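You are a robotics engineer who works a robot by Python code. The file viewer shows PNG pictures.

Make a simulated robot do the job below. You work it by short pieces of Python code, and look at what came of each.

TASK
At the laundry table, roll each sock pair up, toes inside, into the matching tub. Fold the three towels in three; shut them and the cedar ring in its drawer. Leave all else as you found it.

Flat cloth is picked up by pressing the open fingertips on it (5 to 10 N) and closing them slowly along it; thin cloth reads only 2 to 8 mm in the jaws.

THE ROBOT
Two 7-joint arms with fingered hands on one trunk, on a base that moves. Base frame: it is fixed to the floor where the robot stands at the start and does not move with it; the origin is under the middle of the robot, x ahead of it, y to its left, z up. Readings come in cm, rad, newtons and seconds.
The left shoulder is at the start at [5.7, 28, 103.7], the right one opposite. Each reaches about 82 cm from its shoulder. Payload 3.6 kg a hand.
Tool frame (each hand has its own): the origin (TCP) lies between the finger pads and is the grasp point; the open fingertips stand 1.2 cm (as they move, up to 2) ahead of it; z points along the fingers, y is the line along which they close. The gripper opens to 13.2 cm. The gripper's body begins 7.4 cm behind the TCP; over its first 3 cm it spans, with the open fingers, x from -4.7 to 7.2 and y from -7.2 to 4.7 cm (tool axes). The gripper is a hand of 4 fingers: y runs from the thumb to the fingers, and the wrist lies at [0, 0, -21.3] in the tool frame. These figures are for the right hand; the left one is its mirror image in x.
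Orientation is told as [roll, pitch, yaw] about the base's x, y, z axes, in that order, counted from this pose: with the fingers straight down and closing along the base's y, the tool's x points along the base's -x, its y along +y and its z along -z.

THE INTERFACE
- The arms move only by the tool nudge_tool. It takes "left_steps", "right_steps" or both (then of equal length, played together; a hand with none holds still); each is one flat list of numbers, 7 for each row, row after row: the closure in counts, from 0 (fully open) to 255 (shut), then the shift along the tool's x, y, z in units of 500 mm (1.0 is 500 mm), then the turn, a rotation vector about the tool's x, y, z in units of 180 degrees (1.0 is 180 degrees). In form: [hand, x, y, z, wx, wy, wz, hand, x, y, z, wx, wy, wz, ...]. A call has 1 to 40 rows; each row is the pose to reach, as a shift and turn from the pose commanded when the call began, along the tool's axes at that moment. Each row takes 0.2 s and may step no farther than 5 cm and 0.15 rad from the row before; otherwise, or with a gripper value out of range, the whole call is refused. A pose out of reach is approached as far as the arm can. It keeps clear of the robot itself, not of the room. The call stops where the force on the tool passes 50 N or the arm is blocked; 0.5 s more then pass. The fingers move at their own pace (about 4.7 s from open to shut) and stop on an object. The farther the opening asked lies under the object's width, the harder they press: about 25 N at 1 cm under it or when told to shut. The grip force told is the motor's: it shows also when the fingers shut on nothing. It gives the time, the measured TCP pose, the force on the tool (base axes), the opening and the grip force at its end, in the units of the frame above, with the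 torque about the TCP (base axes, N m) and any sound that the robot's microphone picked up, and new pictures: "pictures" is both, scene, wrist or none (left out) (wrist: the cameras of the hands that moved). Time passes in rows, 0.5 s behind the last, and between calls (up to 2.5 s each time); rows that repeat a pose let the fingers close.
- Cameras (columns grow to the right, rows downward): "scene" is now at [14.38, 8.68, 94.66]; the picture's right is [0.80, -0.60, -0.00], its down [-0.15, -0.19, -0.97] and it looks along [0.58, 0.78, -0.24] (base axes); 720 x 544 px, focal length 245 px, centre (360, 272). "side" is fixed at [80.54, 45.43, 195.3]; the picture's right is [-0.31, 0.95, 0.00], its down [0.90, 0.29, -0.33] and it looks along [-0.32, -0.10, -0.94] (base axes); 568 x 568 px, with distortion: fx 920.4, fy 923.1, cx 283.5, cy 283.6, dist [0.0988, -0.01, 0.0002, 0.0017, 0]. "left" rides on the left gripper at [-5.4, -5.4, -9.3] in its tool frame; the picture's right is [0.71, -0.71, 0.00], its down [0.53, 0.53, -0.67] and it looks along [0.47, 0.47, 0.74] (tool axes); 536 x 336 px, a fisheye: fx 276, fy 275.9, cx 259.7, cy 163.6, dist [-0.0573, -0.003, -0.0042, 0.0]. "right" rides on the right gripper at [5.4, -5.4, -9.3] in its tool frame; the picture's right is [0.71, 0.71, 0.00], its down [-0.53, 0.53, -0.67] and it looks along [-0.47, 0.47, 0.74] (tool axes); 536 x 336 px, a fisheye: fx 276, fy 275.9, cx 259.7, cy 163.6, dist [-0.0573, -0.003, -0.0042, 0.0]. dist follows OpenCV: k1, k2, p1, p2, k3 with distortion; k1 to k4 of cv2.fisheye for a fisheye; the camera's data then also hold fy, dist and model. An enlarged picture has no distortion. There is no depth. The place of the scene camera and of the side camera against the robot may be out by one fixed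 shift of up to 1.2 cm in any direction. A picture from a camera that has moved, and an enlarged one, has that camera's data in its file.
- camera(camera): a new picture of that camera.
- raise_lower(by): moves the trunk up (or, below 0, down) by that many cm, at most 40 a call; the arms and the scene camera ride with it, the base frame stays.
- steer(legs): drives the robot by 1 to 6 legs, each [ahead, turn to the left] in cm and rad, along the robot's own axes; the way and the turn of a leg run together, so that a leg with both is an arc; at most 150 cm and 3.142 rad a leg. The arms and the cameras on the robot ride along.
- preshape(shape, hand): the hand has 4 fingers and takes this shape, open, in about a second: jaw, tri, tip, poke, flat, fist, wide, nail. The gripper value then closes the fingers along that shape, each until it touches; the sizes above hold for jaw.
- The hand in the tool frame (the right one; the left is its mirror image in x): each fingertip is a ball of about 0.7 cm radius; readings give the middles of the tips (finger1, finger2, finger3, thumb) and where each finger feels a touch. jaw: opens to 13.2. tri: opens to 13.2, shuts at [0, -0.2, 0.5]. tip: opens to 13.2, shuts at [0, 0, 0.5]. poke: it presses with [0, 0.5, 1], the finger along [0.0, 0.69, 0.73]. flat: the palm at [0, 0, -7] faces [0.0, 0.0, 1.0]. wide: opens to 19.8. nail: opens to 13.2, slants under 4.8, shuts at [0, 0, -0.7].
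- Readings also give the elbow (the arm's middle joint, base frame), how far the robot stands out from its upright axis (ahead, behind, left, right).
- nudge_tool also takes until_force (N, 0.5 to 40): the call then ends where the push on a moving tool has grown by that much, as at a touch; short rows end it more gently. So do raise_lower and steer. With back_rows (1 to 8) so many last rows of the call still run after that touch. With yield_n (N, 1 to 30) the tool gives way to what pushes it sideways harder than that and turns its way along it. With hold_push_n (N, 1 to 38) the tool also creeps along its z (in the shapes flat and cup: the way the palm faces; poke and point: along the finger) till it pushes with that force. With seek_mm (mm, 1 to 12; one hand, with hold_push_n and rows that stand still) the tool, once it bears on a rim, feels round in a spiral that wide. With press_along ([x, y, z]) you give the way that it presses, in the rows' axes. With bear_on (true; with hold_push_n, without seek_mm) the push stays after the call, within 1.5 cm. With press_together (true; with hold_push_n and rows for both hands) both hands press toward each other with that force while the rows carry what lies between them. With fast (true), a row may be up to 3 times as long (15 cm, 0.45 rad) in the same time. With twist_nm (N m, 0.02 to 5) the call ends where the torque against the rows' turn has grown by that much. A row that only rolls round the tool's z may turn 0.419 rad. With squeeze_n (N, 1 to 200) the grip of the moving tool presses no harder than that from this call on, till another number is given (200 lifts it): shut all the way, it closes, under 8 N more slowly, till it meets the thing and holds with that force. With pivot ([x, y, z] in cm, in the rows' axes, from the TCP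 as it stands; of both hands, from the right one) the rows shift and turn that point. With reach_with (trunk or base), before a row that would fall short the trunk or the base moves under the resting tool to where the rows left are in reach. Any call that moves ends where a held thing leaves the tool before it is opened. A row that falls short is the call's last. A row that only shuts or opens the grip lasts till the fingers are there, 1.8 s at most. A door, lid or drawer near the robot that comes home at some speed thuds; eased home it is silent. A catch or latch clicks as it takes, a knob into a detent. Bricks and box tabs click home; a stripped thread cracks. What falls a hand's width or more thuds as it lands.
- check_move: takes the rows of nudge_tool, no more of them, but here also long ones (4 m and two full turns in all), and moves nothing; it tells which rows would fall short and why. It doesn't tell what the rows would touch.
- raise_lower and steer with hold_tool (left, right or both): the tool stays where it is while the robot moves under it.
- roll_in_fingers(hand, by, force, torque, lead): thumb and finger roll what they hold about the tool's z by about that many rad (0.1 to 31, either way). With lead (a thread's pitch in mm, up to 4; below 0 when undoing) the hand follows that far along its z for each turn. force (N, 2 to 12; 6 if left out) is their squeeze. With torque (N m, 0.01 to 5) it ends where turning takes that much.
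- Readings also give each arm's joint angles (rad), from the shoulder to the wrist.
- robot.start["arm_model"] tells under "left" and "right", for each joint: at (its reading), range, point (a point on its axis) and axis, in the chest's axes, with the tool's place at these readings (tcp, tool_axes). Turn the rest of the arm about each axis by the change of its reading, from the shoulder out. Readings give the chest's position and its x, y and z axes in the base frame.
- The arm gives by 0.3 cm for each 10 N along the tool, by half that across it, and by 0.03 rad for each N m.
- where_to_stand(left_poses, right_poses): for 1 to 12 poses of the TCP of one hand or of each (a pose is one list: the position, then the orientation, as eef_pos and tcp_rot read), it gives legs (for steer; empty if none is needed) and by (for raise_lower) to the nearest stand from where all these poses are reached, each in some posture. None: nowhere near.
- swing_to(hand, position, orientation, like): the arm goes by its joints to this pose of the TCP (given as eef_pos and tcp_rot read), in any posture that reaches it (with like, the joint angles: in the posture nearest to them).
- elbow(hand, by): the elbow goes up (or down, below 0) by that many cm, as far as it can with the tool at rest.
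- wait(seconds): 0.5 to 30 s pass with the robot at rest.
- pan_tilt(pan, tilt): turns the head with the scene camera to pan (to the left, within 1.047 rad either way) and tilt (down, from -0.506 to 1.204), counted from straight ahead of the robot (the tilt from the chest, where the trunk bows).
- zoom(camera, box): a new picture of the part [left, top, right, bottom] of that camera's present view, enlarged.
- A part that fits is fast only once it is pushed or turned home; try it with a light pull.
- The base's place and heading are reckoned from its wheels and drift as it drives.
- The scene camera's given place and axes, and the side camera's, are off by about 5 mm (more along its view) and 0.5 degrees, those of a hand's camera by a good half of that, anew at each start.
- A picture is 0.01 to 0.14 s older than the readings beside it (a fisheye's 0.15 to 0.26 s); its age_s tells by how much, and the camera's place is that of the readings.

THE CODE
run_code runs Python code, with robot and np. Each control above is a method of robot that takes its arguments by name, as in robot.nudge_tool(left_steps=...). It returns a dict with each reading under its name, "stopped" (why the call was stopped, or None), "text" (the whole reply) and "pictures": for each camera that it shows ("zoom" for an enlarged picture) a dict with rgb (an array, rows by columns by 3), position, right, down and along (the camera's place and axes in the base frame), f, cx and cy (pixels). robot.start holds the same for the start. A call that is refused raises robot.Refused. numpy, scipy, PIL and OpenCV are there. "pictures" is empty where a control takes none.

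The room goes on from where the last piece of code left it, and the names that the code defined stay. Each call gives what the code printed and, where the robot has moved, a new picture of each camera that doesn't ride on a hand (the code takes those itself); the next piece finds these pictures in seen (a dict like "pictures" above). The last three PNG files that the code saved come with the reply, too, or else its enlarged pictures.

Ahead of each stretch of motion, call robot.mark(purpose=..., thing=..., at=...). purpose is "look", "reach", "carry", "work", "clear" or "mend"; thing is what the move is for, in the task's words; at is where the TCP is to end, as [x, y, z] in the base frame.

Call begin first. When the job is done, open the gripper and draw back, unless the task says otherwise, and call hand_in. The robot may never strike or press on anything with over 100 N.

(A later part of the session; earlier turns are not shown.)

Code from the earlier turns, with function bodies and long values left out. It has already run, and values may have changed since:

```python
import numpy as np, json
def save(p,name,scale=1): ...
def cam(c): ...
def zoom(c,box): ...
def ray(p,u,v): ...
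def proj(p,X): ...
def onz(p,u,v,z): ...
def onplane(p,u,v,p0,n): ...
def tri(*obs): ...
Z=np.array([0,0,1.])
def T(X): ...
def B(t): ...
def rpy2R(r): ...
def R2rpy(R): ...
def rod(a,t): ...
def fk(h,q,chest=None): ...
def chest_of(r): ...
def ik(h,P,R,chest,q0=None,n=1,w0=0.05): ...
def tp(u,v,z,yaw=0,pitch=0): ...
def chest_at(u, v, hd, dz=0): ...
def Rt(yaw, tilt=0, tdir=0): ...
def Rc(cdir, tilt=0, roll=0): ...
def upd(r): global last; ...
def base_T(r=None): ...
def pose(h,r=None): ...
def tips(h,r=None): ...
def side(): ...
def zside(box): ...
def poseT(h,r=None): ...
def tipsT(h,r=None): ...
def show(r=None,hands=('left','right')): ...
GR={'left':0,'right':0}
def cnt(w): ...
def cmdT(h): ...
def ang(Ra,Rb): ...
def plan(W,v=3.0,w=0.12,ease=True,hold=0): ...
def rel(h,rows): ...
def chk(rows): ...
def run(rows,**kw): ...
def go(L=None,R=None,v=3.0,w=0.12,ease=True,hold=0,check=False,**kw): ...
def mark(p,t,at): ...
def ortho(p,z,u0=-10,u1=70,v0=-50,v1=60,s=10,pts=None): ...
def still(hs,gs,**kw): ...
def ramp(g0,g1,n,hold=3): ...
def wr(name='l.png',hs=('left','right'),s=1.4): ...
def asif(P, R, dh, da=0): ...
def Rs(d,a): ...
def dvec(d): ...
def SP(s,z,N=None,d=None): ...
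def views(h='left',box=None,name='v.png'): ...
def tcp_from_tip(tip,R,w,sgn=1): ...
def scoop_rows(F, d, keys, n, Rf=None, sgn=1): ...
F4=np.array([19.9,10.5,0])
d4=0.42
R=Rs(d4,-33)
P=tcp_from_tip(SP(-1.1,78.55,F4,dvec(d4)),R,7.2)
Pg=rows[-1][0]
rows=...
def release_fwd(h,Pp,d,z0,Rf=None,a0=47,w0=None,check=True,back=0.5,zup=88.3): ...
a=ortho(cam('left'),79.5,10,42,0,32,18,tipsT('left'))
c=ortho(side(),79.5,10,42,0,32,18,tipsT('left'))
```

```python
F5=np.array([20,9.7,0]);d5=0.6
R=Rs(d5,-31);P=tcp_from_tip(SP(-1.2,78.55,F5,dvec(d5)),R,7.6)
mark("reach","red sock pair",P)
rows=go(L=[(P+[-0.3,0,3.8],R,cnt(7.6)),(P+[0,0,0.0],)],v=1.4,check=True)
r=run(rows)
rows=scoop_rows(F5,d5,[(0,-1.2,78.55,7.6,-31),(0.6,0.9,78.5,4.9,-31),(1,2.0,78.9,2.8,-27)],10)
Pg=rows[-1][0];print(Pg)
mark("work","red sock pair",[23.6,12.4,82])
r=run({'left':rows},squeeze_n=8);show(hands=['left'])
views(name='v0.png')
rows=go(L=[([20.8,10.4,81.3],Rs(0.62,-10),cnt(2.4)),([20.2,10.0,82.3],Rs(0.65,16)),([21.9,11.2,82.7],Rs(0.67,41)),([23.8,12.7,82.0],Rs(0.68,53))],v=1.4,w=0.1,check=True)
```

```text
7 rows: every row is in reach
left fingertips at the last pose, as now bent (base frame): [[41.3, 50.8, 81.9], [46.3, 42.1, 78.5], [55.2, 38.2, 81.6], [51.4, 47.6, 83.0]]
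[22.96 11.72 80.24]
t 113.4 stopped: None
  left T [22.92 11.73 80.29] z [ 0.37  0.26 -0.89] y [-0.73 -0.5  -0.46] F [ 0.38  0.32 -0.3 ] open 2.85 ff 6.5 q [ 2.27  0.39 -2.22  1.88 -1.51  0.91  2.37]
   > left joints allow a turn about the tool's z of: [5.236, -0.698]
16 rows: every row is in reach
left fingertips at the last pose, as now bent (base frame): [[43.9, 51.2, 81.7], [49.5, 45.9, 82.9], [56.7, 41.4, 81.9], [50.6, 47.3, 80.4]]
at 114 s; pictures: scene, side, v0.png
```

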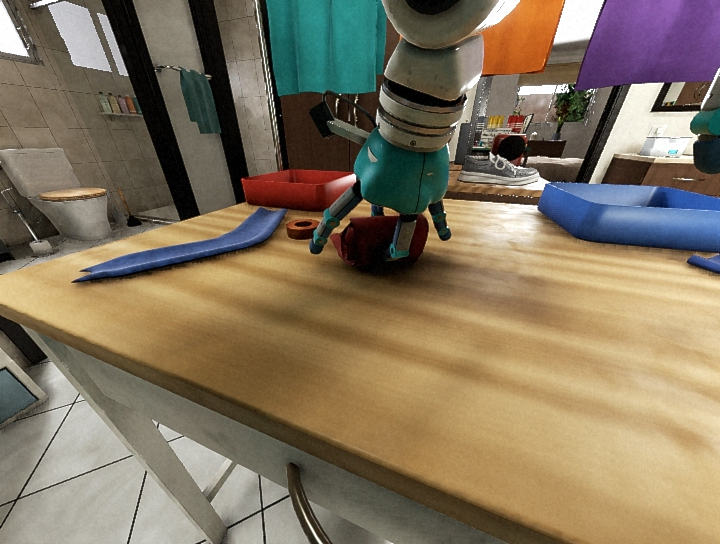

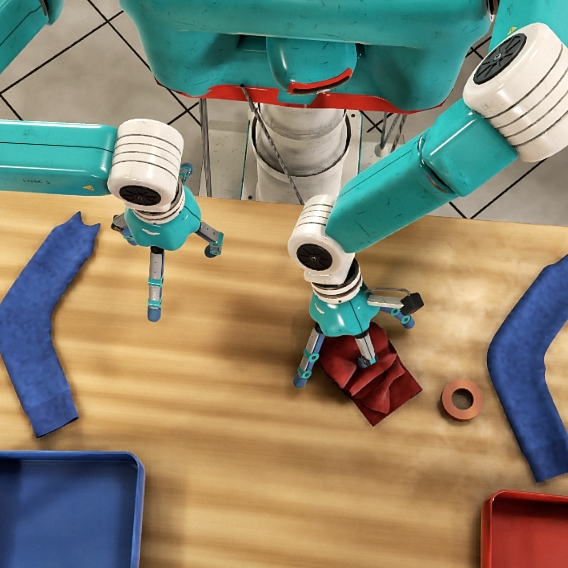

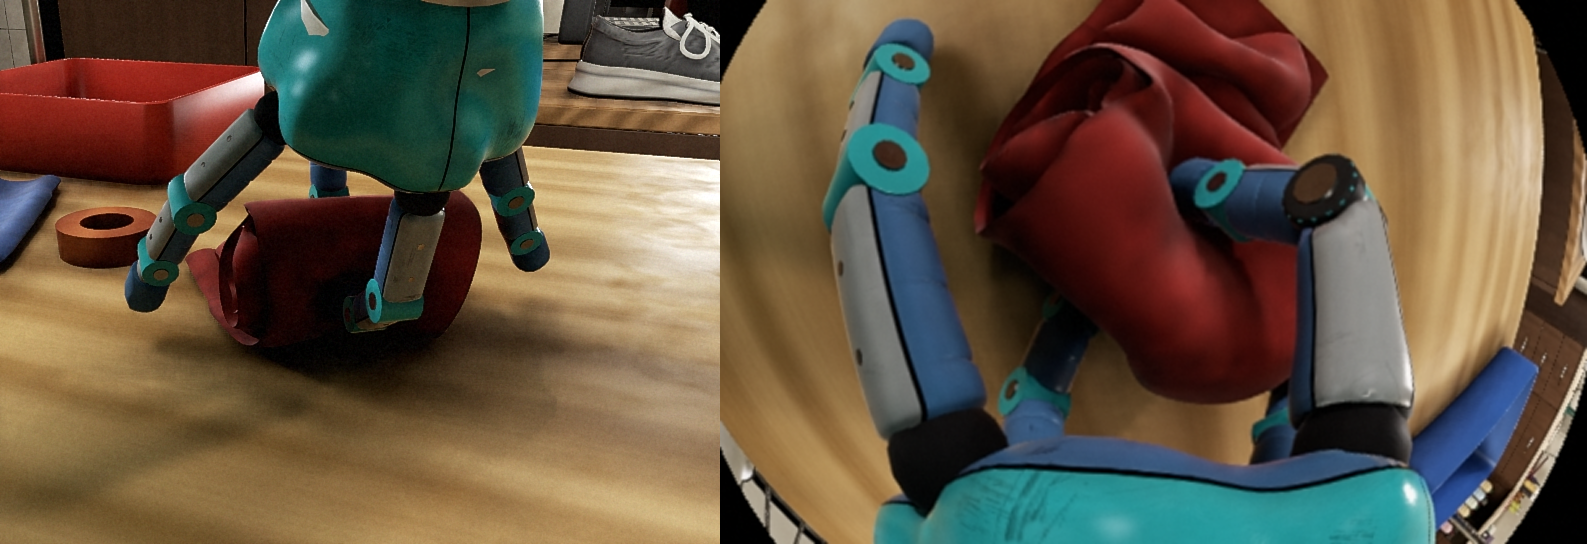

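```python
r=run(rows);show(hands=['left'])
views(name='v0.png')
mark("clear","red sock pair",[24.2,13,88.3])
r=release_fwd('left',[23.8,12.7],0.68,82.0,zup=88.8);show(hands=['left'])
views()
a=ortho(cam('left'),79.5,10,42,0,32,18,tipsT('left'));c=ortho(side(),79.5,10,42,0,32,18,tipsT('left'))
save(np.hstack([a,c]),'o1.png')
```

```text
t 117.3 stopped: None
  left T [23.78 12.75 81.97] z [-0.62 -0.51 -0.6 ] y [-0.47 -0.37  0.8 ] F [-0.56  0.23  1.1 ] open 2.5 ff 0.0 q [ 1.56  0.64 -1.66  0.98 -0.46  1.59  1.13]
   > left joints allow a turn about the tool's z of: [4.363, -2.269]
15 rows: every row is in reach
left fingertips at the last pose, as now bent (base frame): [[42.8, 52.8, 89.8], [49.4, 45.7, 87.8], [57.9, 40.9, 89.8], [51.7, 48.6, 88.7]]
t 121.7 stopped: None
  left T [24.24 13.02 88.86] z [ 0.16  0.13 -0.98] y [-0.76 -0.61 -0.21] F [ 0.77  0.23 -0.7 ] open 7.31 ff 0.1 q [ 2.24  0.69 -2.01  1.76 -1.18  1.1   1.94]
   > left joints allow a turn about the tool's z of: [4.887, -1.396]
at 122 s; pictures: scene, side, v0.png, v.png, o1.png
```

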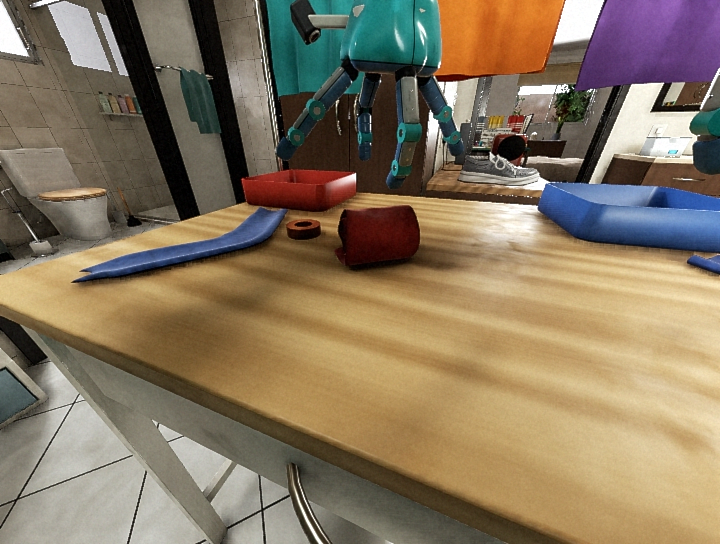

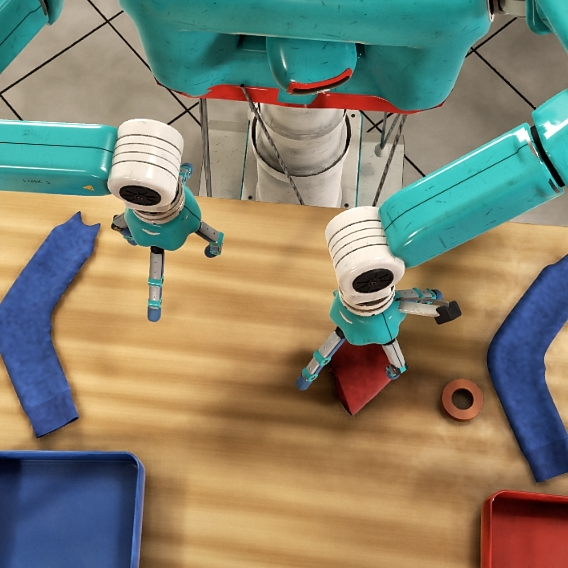

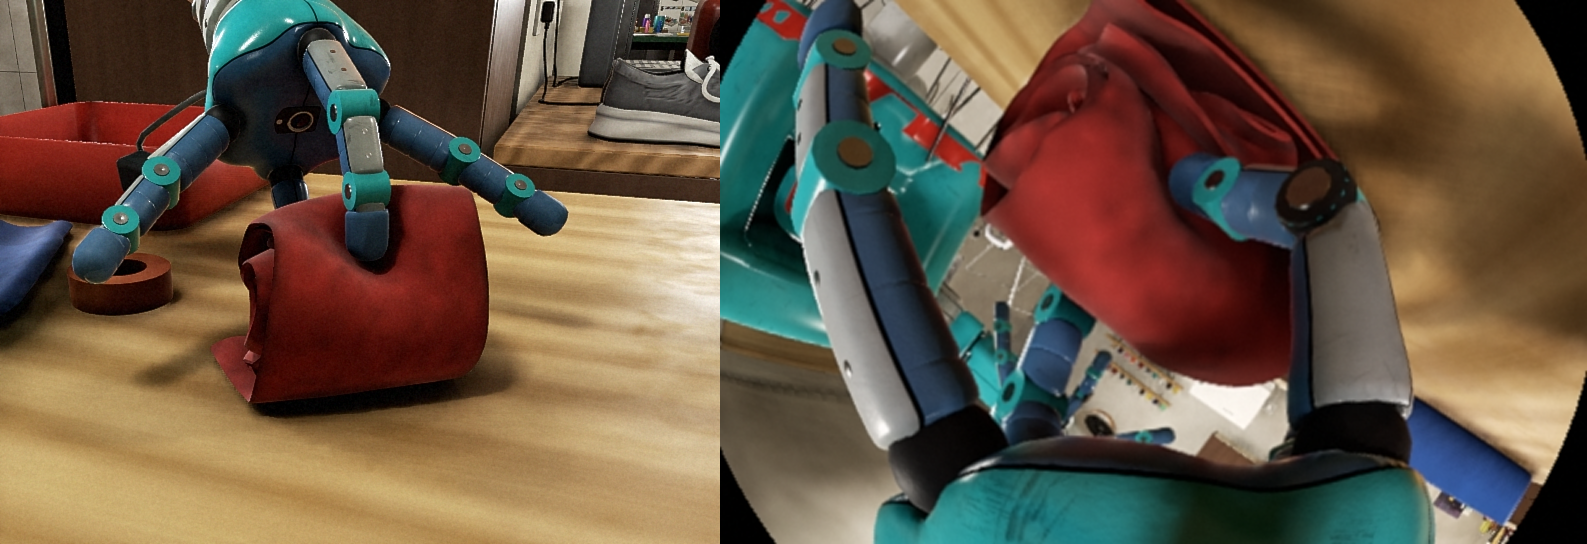

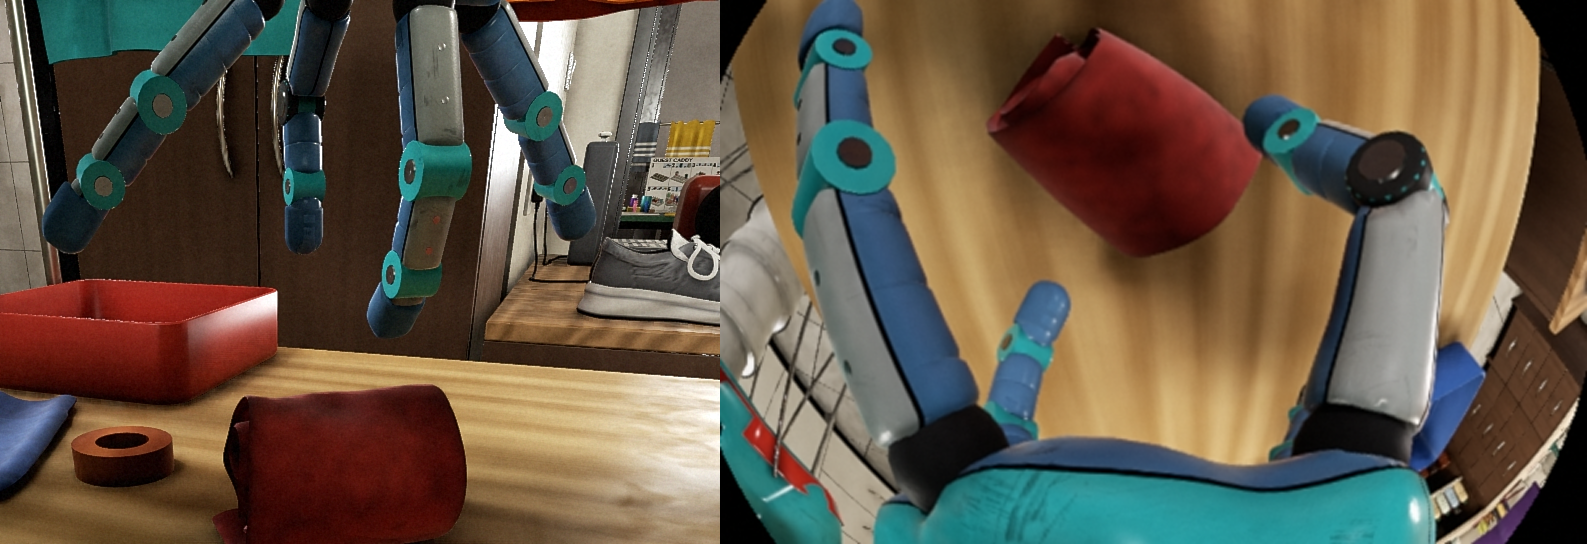

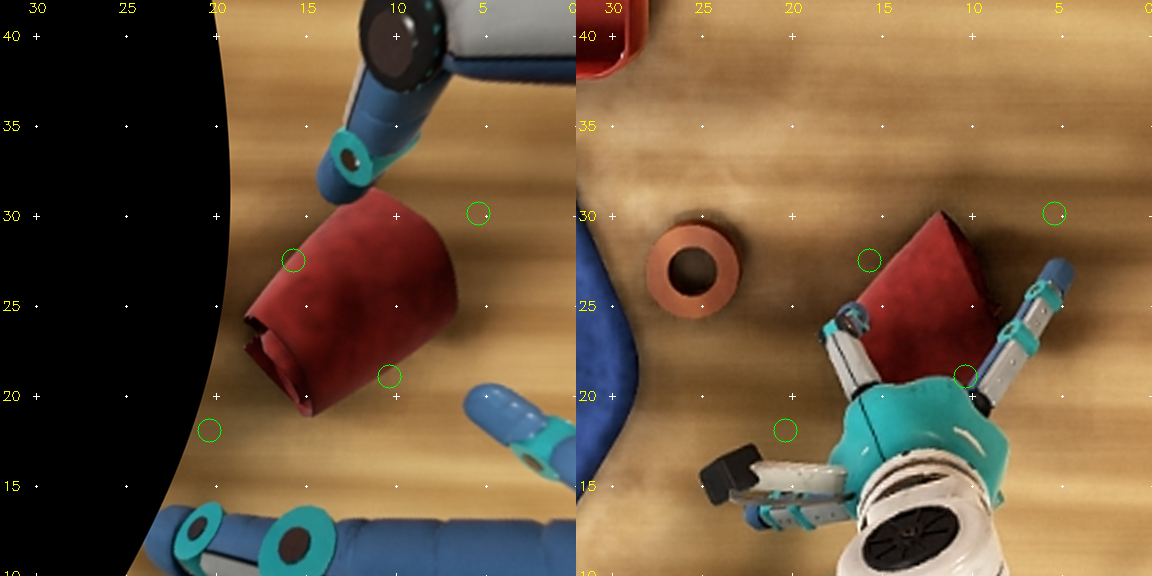

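```python
z=zoom('scene',[230,150,370,250]);save(z,'z1.png')
ps=cam('scene');pd=side()
a=ortho(ps,83.3,30,65,22,57,15);c=ortho(pd,83.3,30,65,22,57,15)
save(np.hstack([a,c]),'o1.png')
a=ortho(ps,83.3,30,65,-42,-7,15);c=ortho(pd,83.3,30,65,-42,-7,15)
save(np.hstack([a,c]),'o2.png')
print(z['rgb'].shape)
```

```text
(544, 720, 3)
at 122 s; pictures: z1.png, o1.png, o2.png
```

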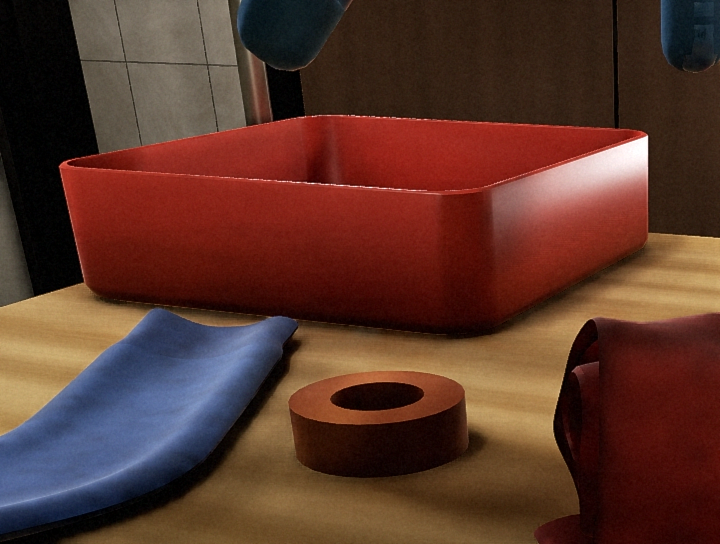

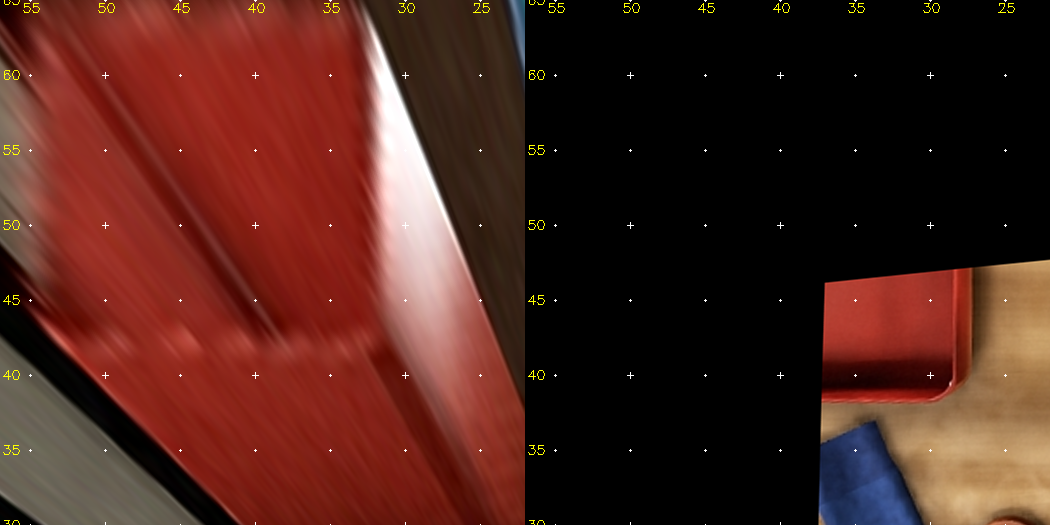

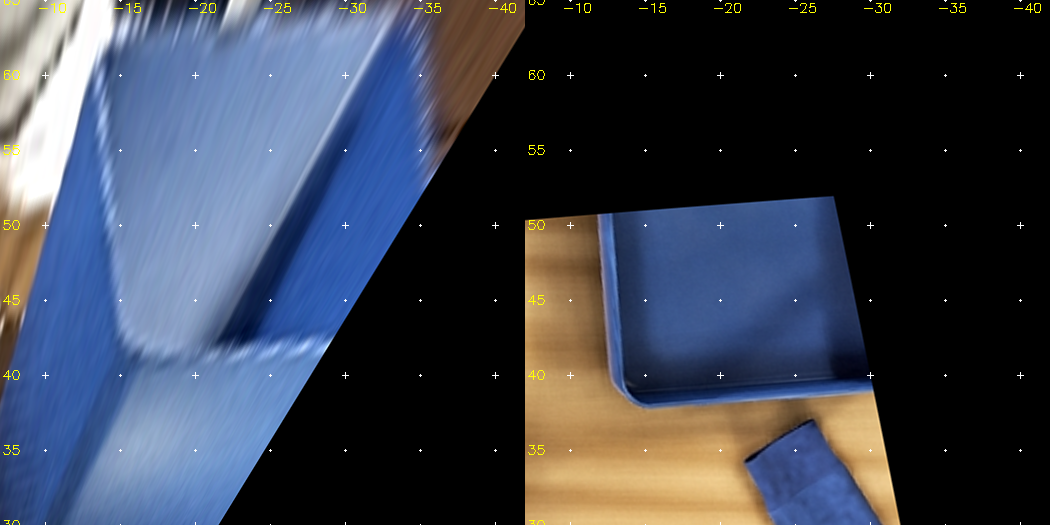

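```python
F6=np.array([21.6,10.9,0]);d6=0.72
R=Rs(d6,-33);P=tcp_from_tip(SP(-1.2,78.55,F6,dvec(d6)),R,7.8)
mark("reach","red sock pair",P)
rows=go(L=[(P+[-0.3,0,3.8],R,cnt(7.8)),(P+[0,0,0.0],)],v=1.4,check=True)
print(chk({'left':rows['left']+[(np.array([47.9,38.0,88]),Rs(0.78,-32),200),(np.array([47.9,38.0,81]),Rs(0.78,-32),200)]}))
r=run(rows)
rows=scoop_rows(F6,d6,[(0,-1.2,78.55,7.8,-33),(0.6,0.8,78.5,5.0,-33),(1,1.8,78.7,2.8,-32)],10)
rows+=[(rows[-1][0],rows[-1][1],cnt(2.2))]*2
r=run({'left':rows},squeeze_n=8);show(hands=['left'])
views(name='v0.png')
```

```text
7 rows: every row is in reach
left fingertips at the last pose, as now bent (base frame): [[41.6, 51.4, 82.2], [47.8, 43.6, 78.6], [57.2, 40.2, 82.2], [52.0, 49.5, 83.2]]
every row is in reach
left fingertips at the last pose, as now bent (base frame): [[59.5, 81.4, 81.9], [66.0, 73.9, 78.3], [75.7, 71.1, 81.9], [70.0, 80.1, 82.8]]
t 126.6 stopped: None
  left T [24.   13.09 80.19] z [ 0.4   0.35 -0.85] y [-0.64 -0.56 -0.53] F [ 0.7  -0.06  0.  ] open 2.82 ff 7.5 q [ 2.24  0.36 -2.22  1.83 -1.53  1.01  2.48]
   > left joints allow a turn about the tool's z of: [5.411, -0.524]
at 127 s; pictures: scene, side, v0.png
```

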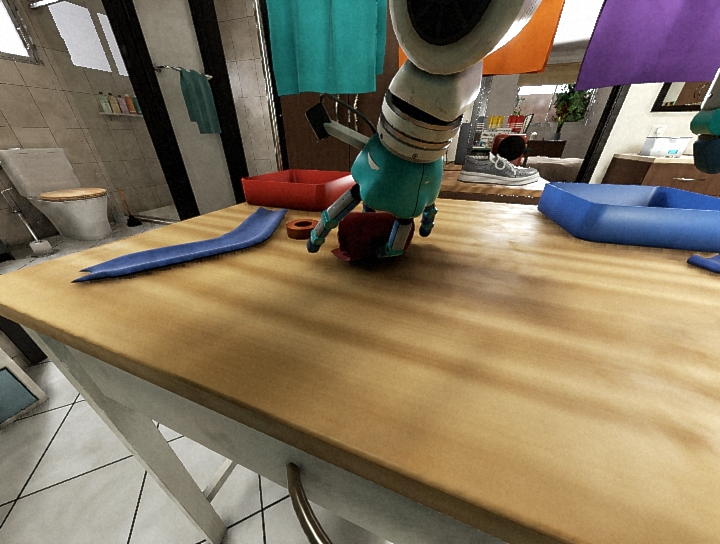

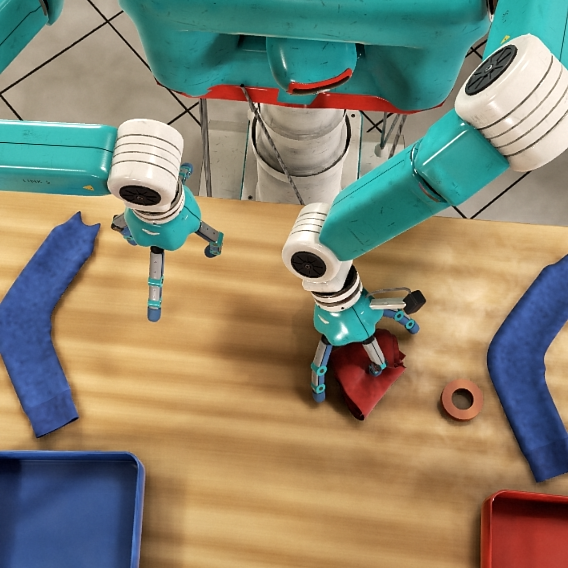

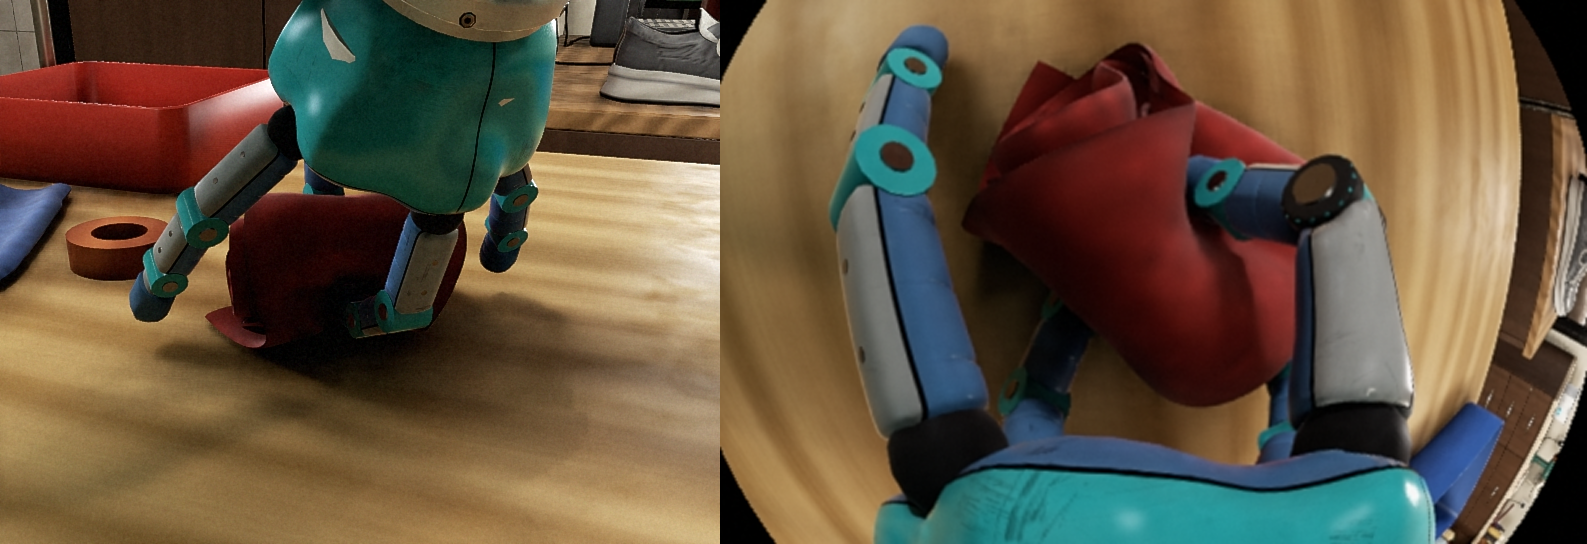

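```python
mark("carry","red sock pair",[48,38.1,81])
rows=go(L=[([25.5,14.5,85],None,cnt(2.0)),([35,25,90.5],Rs(0.78,-32)),([46.5,36.8,90.5],),([48.6,38.8,87.5],)],v=3,check=True)
r=run(rows);show(hands=['left'])
views()
save(ortho(cam('left'),84.3,33,65,22,54,18,tipsT('left')),'o1.png')
```

```text
15 rows: every row is in reach
left fingertips at the last pose, as now bent (base frame): [[62.1, 81.9, 87.1], [67.8, 76.9, 86.6], [74.8, 73.9, 87.2], [69.3, 79.2, 88.1]]
t 131.2 stopped: None
  left T [48.57 38.84 87.47] z [ 0.38  0.37 -0.85] y [-0.61 -0.59 -0.53] F [ 0.43  0.1  -1.9 ] open 2.62 ff 8.1 q [ 1.83  0.68 -2.07  0.74 -1.39  1.07  1.23]
   > left joints allow a turn about the tool's z of: [4.189, -1.745]
at 132 s; pictures: scene, side, v.png, o1.png
```

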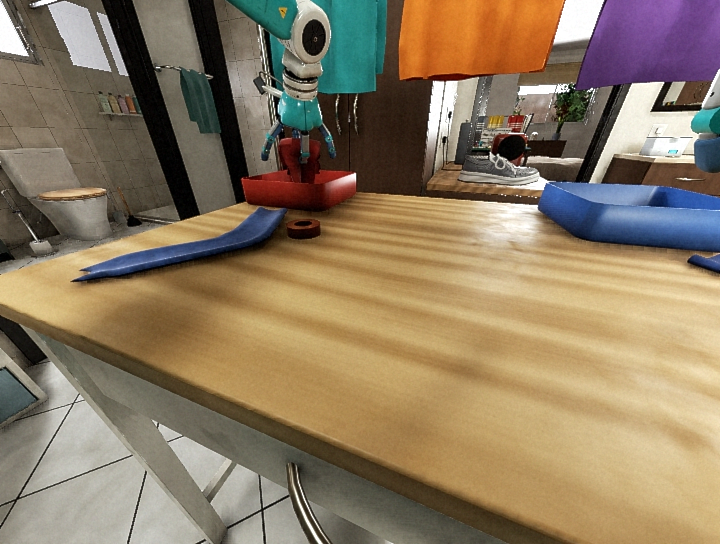

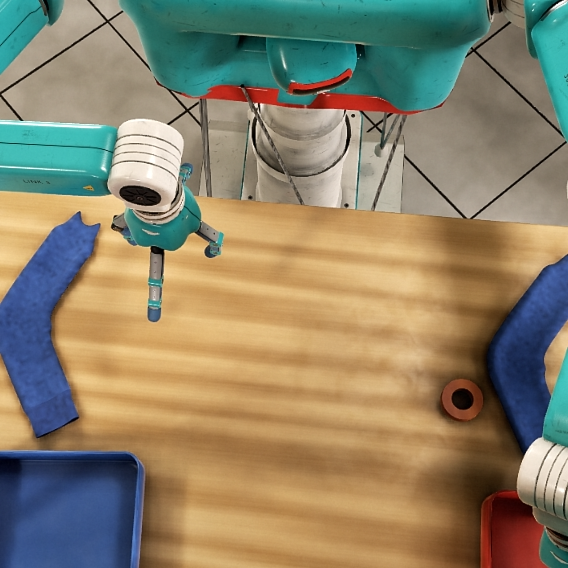

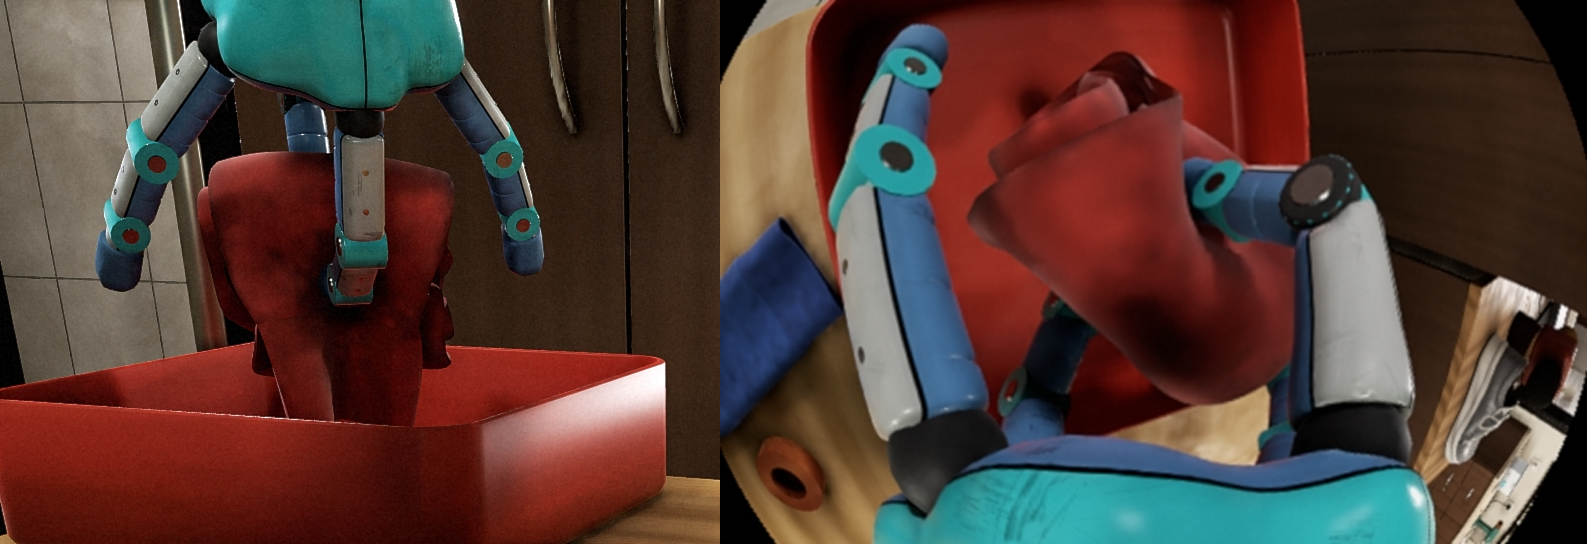

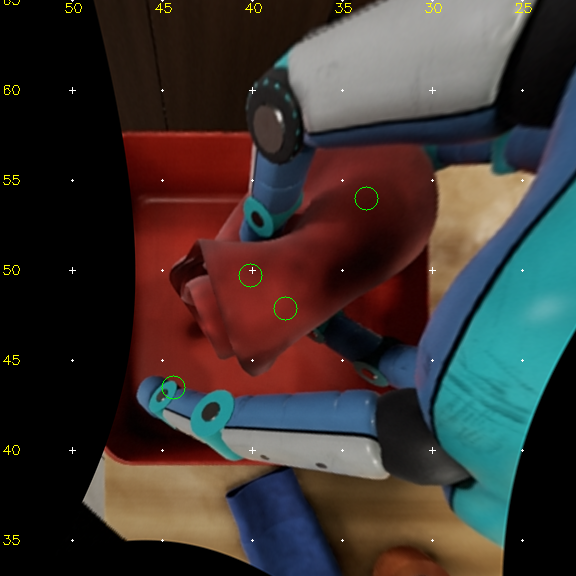

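```python
mark("carry","red sock pair",[48.4,39.1,81.2])
rows=go(L=[([50.9,41.6,87.0],Rs(0.78,-41)),([50.8,41.5,85.3],),([49.4,40.1,82.8],Rs(0.78,-35)),([48.3,39.0,81.1],Rs(0.78,-28))],v=1.1,check=True)
r=run(rows,until_force=5);show(hands=['left'])
views()
```

```text
11 rows: every row is in reach
left fingertips at the last pose, as now bent (base frame): [[61.8, 81.9, 80.7], [67.5, 76.9, 80.3], [74.5, 74.0, 80.8], [68.9, 79.2, 81.5]]
t 137.0 stopped: None
  left T [48.33 38.97 81.12] z [ 0.34  0.33 -0.88] y [-0.62 -0.63 -0.47] F [ 0.72  0.45 -1.2 ] open 2.58 ff 8.1 q [ 1.7   0.62 -2.02  0.62 -1.35  1.04  1.18]
   > left joints allow a turn about the tool's z of: [4.189, -1.92]
at 138 s; pictures: scene, side, v.png
```

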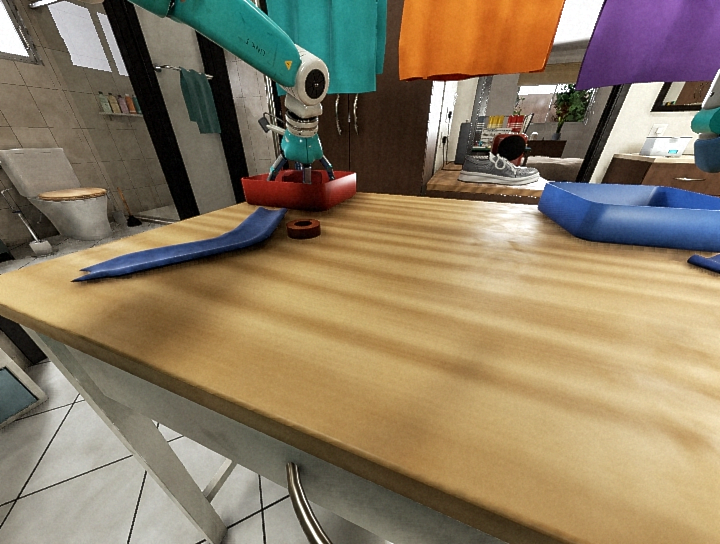

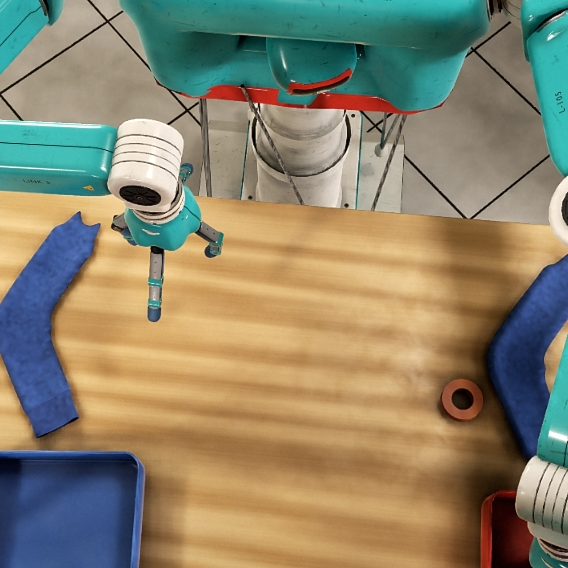

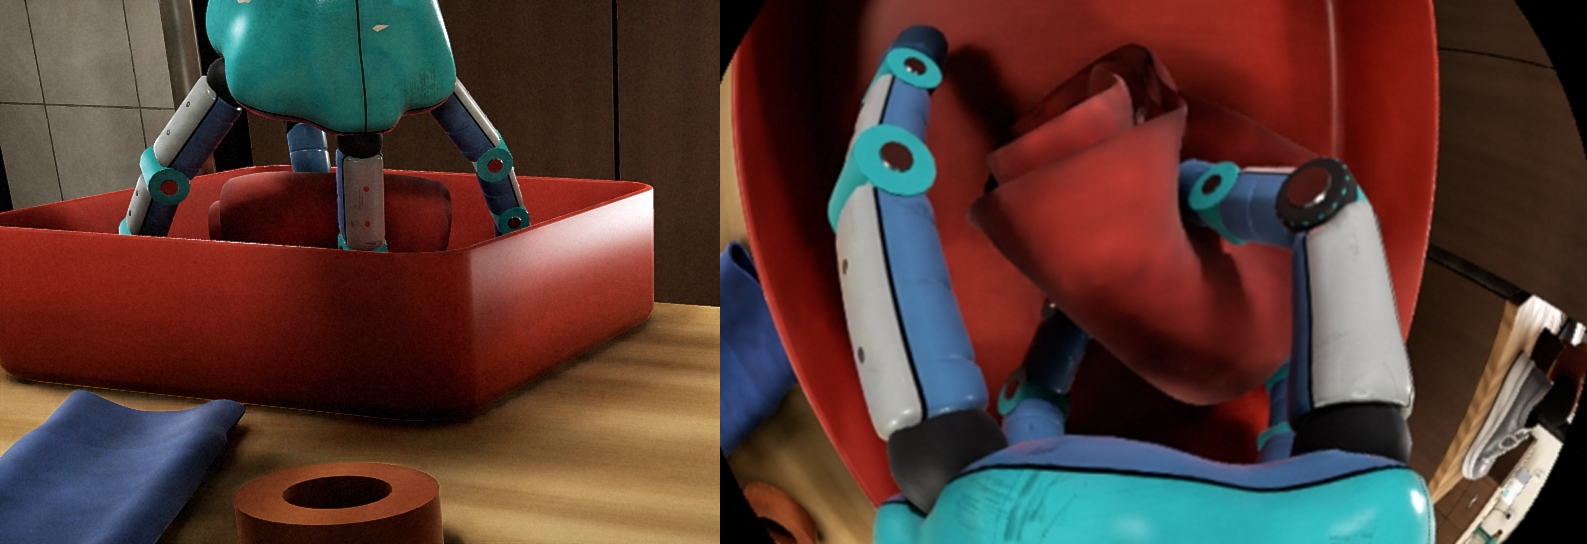

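```python
mark("clear","red sock pair",[44,37.5,90])
rows=go(L=[([48.3,39.0,81.6],Rs(0.78,-26),cnt(7.6)),([47.6,38.5,86],Rs(0.78,-25)),([45.5,37.5,89.5],Rs(0.6,-22))],v=2.2,check=True)
r=run(rows);show(hands=['left'])
z=zoom('left',[100,0,400,220]);save(z,'z1.png',1.5)
save(ortho(cam('left'),78.0,5,65,20,56,14,tipsT('left')),'o1.png')
```

```text
15 rows: every row is in reach
left fingertips at the last pose, as now bent (base frame): [[60.2, 80.9, 89.1], [64.9, 74.9, 88.7], [71.3, 70.8, 89.1], [66.8, 76.9, 89.7]]
t 141.5 stopped: None
  left T [45.51 37.5  89.57] z [ 0.31  0.21 -0.93] y [-0.77 -0.52 -0.37] F [ 0.53  0.49 -1.6 ] open 7.57 ff 0.1 q [ 1.86  0.81 -1.95  0.88 -1.3   1.16  1.  ]
   > left joints allow a turn about the tool's z of: [4.014, -2.094]
at 142 s; pictures: scene, side, z1.png, o1.png
```

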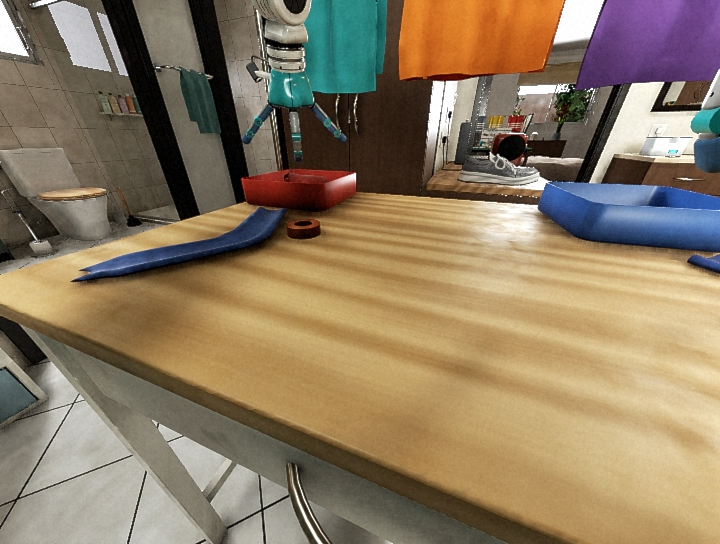

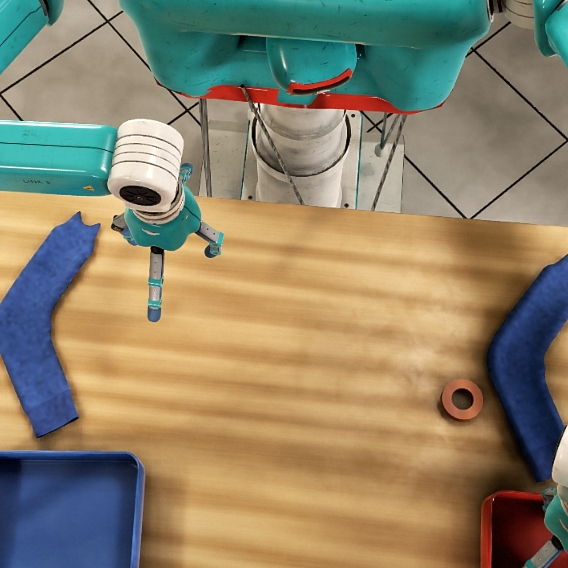

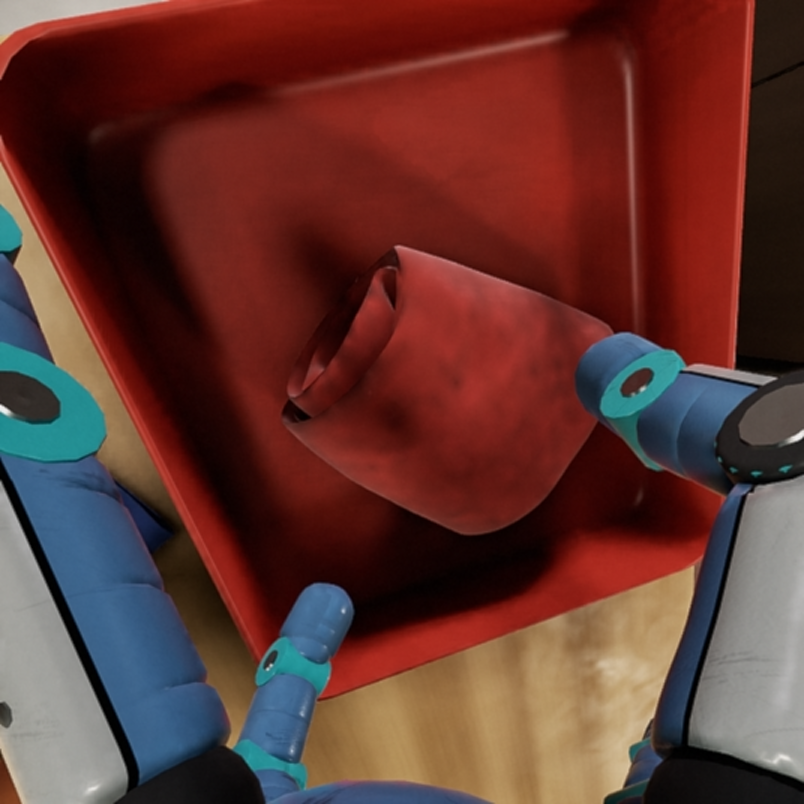

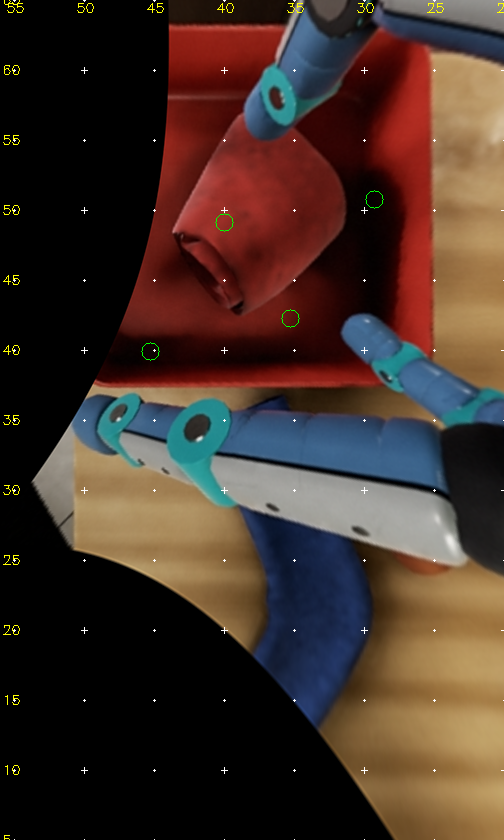

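```python
mark("reach","blue socks",[20.9,-28.8,83])
rows=go(L=[([33,38,89.5],Rs(0.1,-12)),([17,39,87],Rs(-0.4,-3),cnt(5)),([9.8,39,84.5],Rs(-0.55,0),cnt(4.2))],R=[([17,-19,90],Rc(2.1),60),([20,-26,87],Rc(2.8),20),([20.9,-28.8,83],Rc(np.pi+0.04),0)],v=3.2,check=True)
r=run(rows);show()
wr()
a=ortho(cam('left'),78.0,0,40,24,54,16,tipsT('left'));c=ortho(cam('right'),78.0,0,40,-44,-14,16,tipsT('right'))
save(np.hstack([a,c]),'o1.png')
```

```text
15 rows: every row is in reach
left fingertips at the last pose, as now bent (base frame): [[33.6, 78.3, 85.4], [26.3, 70.6, 84.0], [27.4, 60.0, 85.5], [34.8, 67.7, 83.9]]
right fingertips at the last pose, as now bent (base frame): [[59.2, -3.7, 84.0], [52.2, 4.4, 82.5], [54.2, 14.7, 83.8], [61.2, 6.8, 82.5]]
t 145.0 stopped: None
  left T [ 9.75 39.08 84.54] z [ 0.  0. -1.] y [-0.85  0.52  0.  ] F [ 0.34  0.13 -0.3 ] open 4.02 ff 0.1 q [ 1.99  1.75 -2.02  2.33 -1.43  1.23  0.3 ]
  right T [ 20.89 -28.83  82.99] z [ 0. -0. -1.] y [-1.   -0.04  0.  ] F [ 0.14  0.17 -0.2 ] open 13.2 ff 0.0 q [ 1.21  1.25 -1.01  1.96  1.57 -1.59 -2.2 ]
   > left joints allow a turn about the tool's z of: [3.316, -2.618]
   > right joints allow a turn about the tool's z of: [5.061, -0.698]
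at 145 s; pictures: scene, side, l.png, o1.png
```

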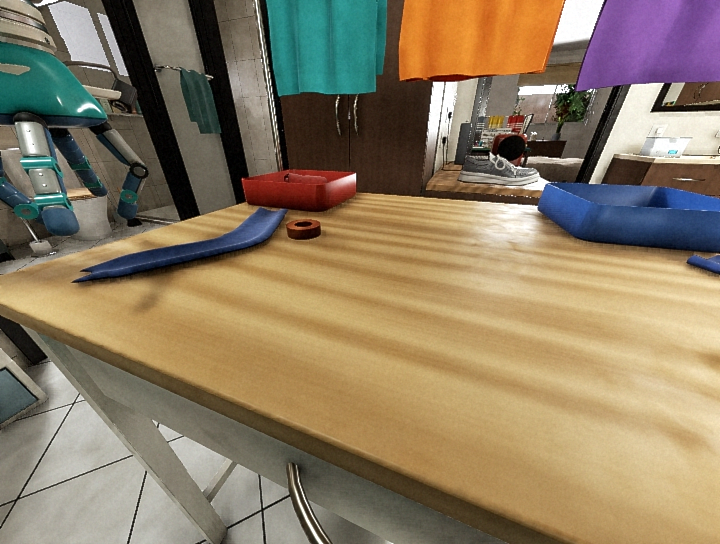

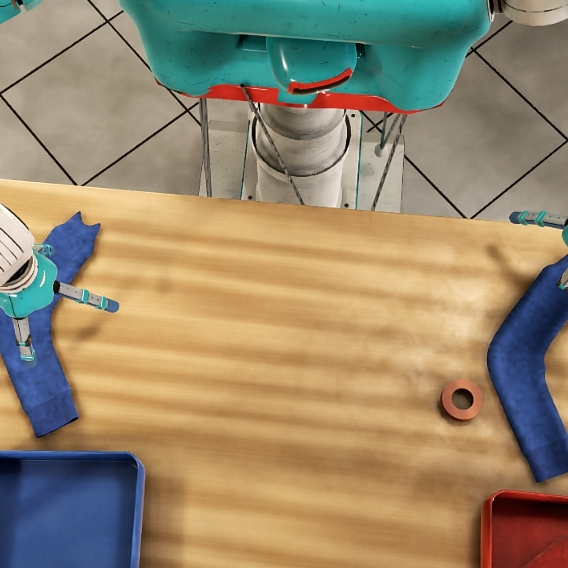

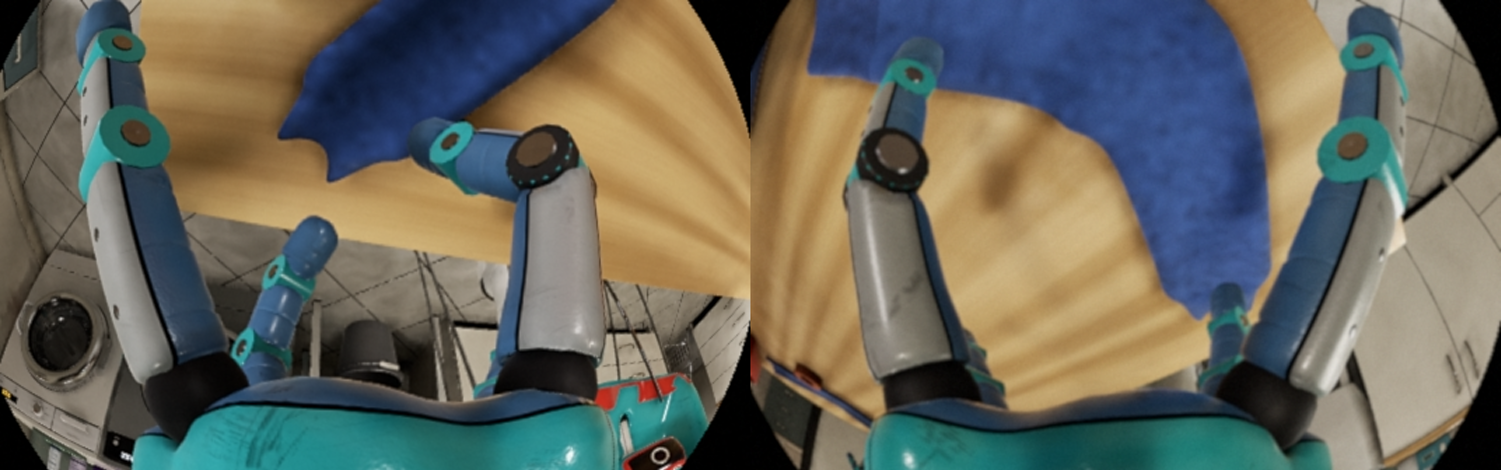

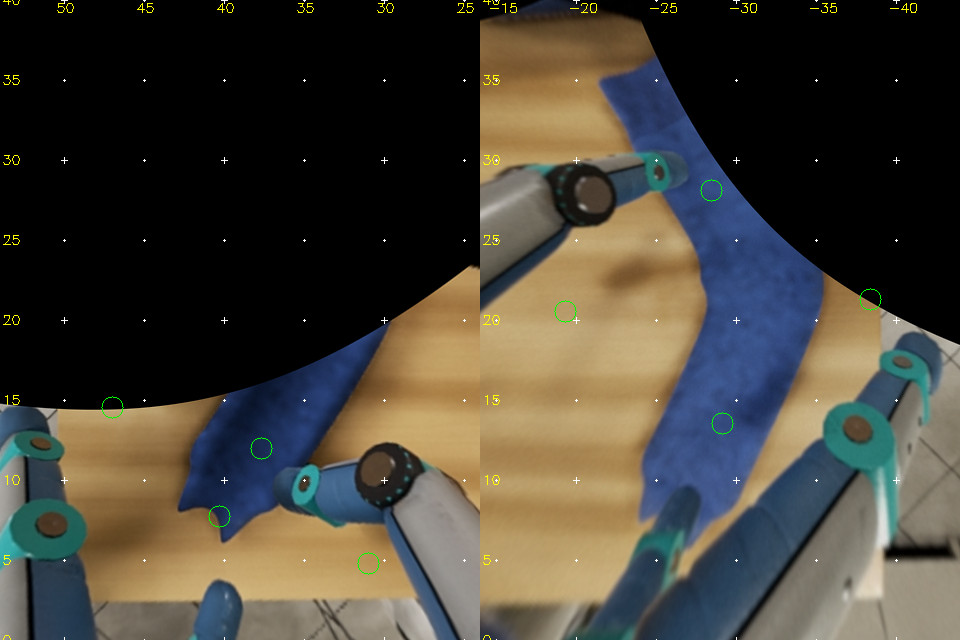

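```python
mark("reach","blue socks",[21.5,-28.5,79.3])
r=go(L=[([10.65,39.25,81.5],),([10.65,39.25,79.9],)],R=[([21.5,-28.5,81],),([21.5,-28.5,79.9],)],v=1.4)
r=still(['left','right'],{'left':[GR['left']]*5,'right':[GR['right']]*5},hold_push_n=5);show()
pR,RR0=cmdT('right');pL,RL0=cmdT('left')
rows=plan({'right':[([23.0,-10,pR[2]],rod(Z,0.07)@RR0),([24.2,10.6,pR[2]],rod(Z,0.15)@RR0)]},v=2.2)
n=len(rows['right']);g=ramp(GR['left'],255,10,n-10)
rows['left']=[(pL,RL0,x) for x in g]
print(n,chk(rows))
wr()
```

```text
t 147.9 stopped: None
  left T [10.64 39.2  79.13] z [ 0.  0. -1.] y [-0.85  0.53  0.  ] F [0.14 0.17 4.2 ] open 4.26 ff 0.0 q [ 1.84  1.65 -2.06  2.28 -1.55  1.07  0.34]
  right T [ 21.54 -28.46  79.23] z [ 0. -0. -1.] y [-1.   -0.04  0.  ] F [0.21 0.46 4.1 ] open 13.15 ff 0.0 q [ 1.16  1.2  -1.05  1.93  1.49 -1.54 -2.21]
   > left joints allow a turn about the tool's z of: [3.316, -2.618]
   > right joints allow a turn about the tool's z of: [5.236, -0.698]
19 every row is in reach
left fingertips at the last pose, as now bent (base frame): [[34.2, 78.3, 79.6], [28.7, 70.4, 78.5], [28.3, 60.4, 79.9], [33.9, 68.7, 78.4]]
right fingertips at the last pose, as now bent (base frame): [[54.7, 35.9, 80.2], [44.0, 41.7, 78.6], [46.9, 53.4, 79.9], [57.4, 47.7, 78.7]]
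at 148 s; pictures: scene, side, l.png
```

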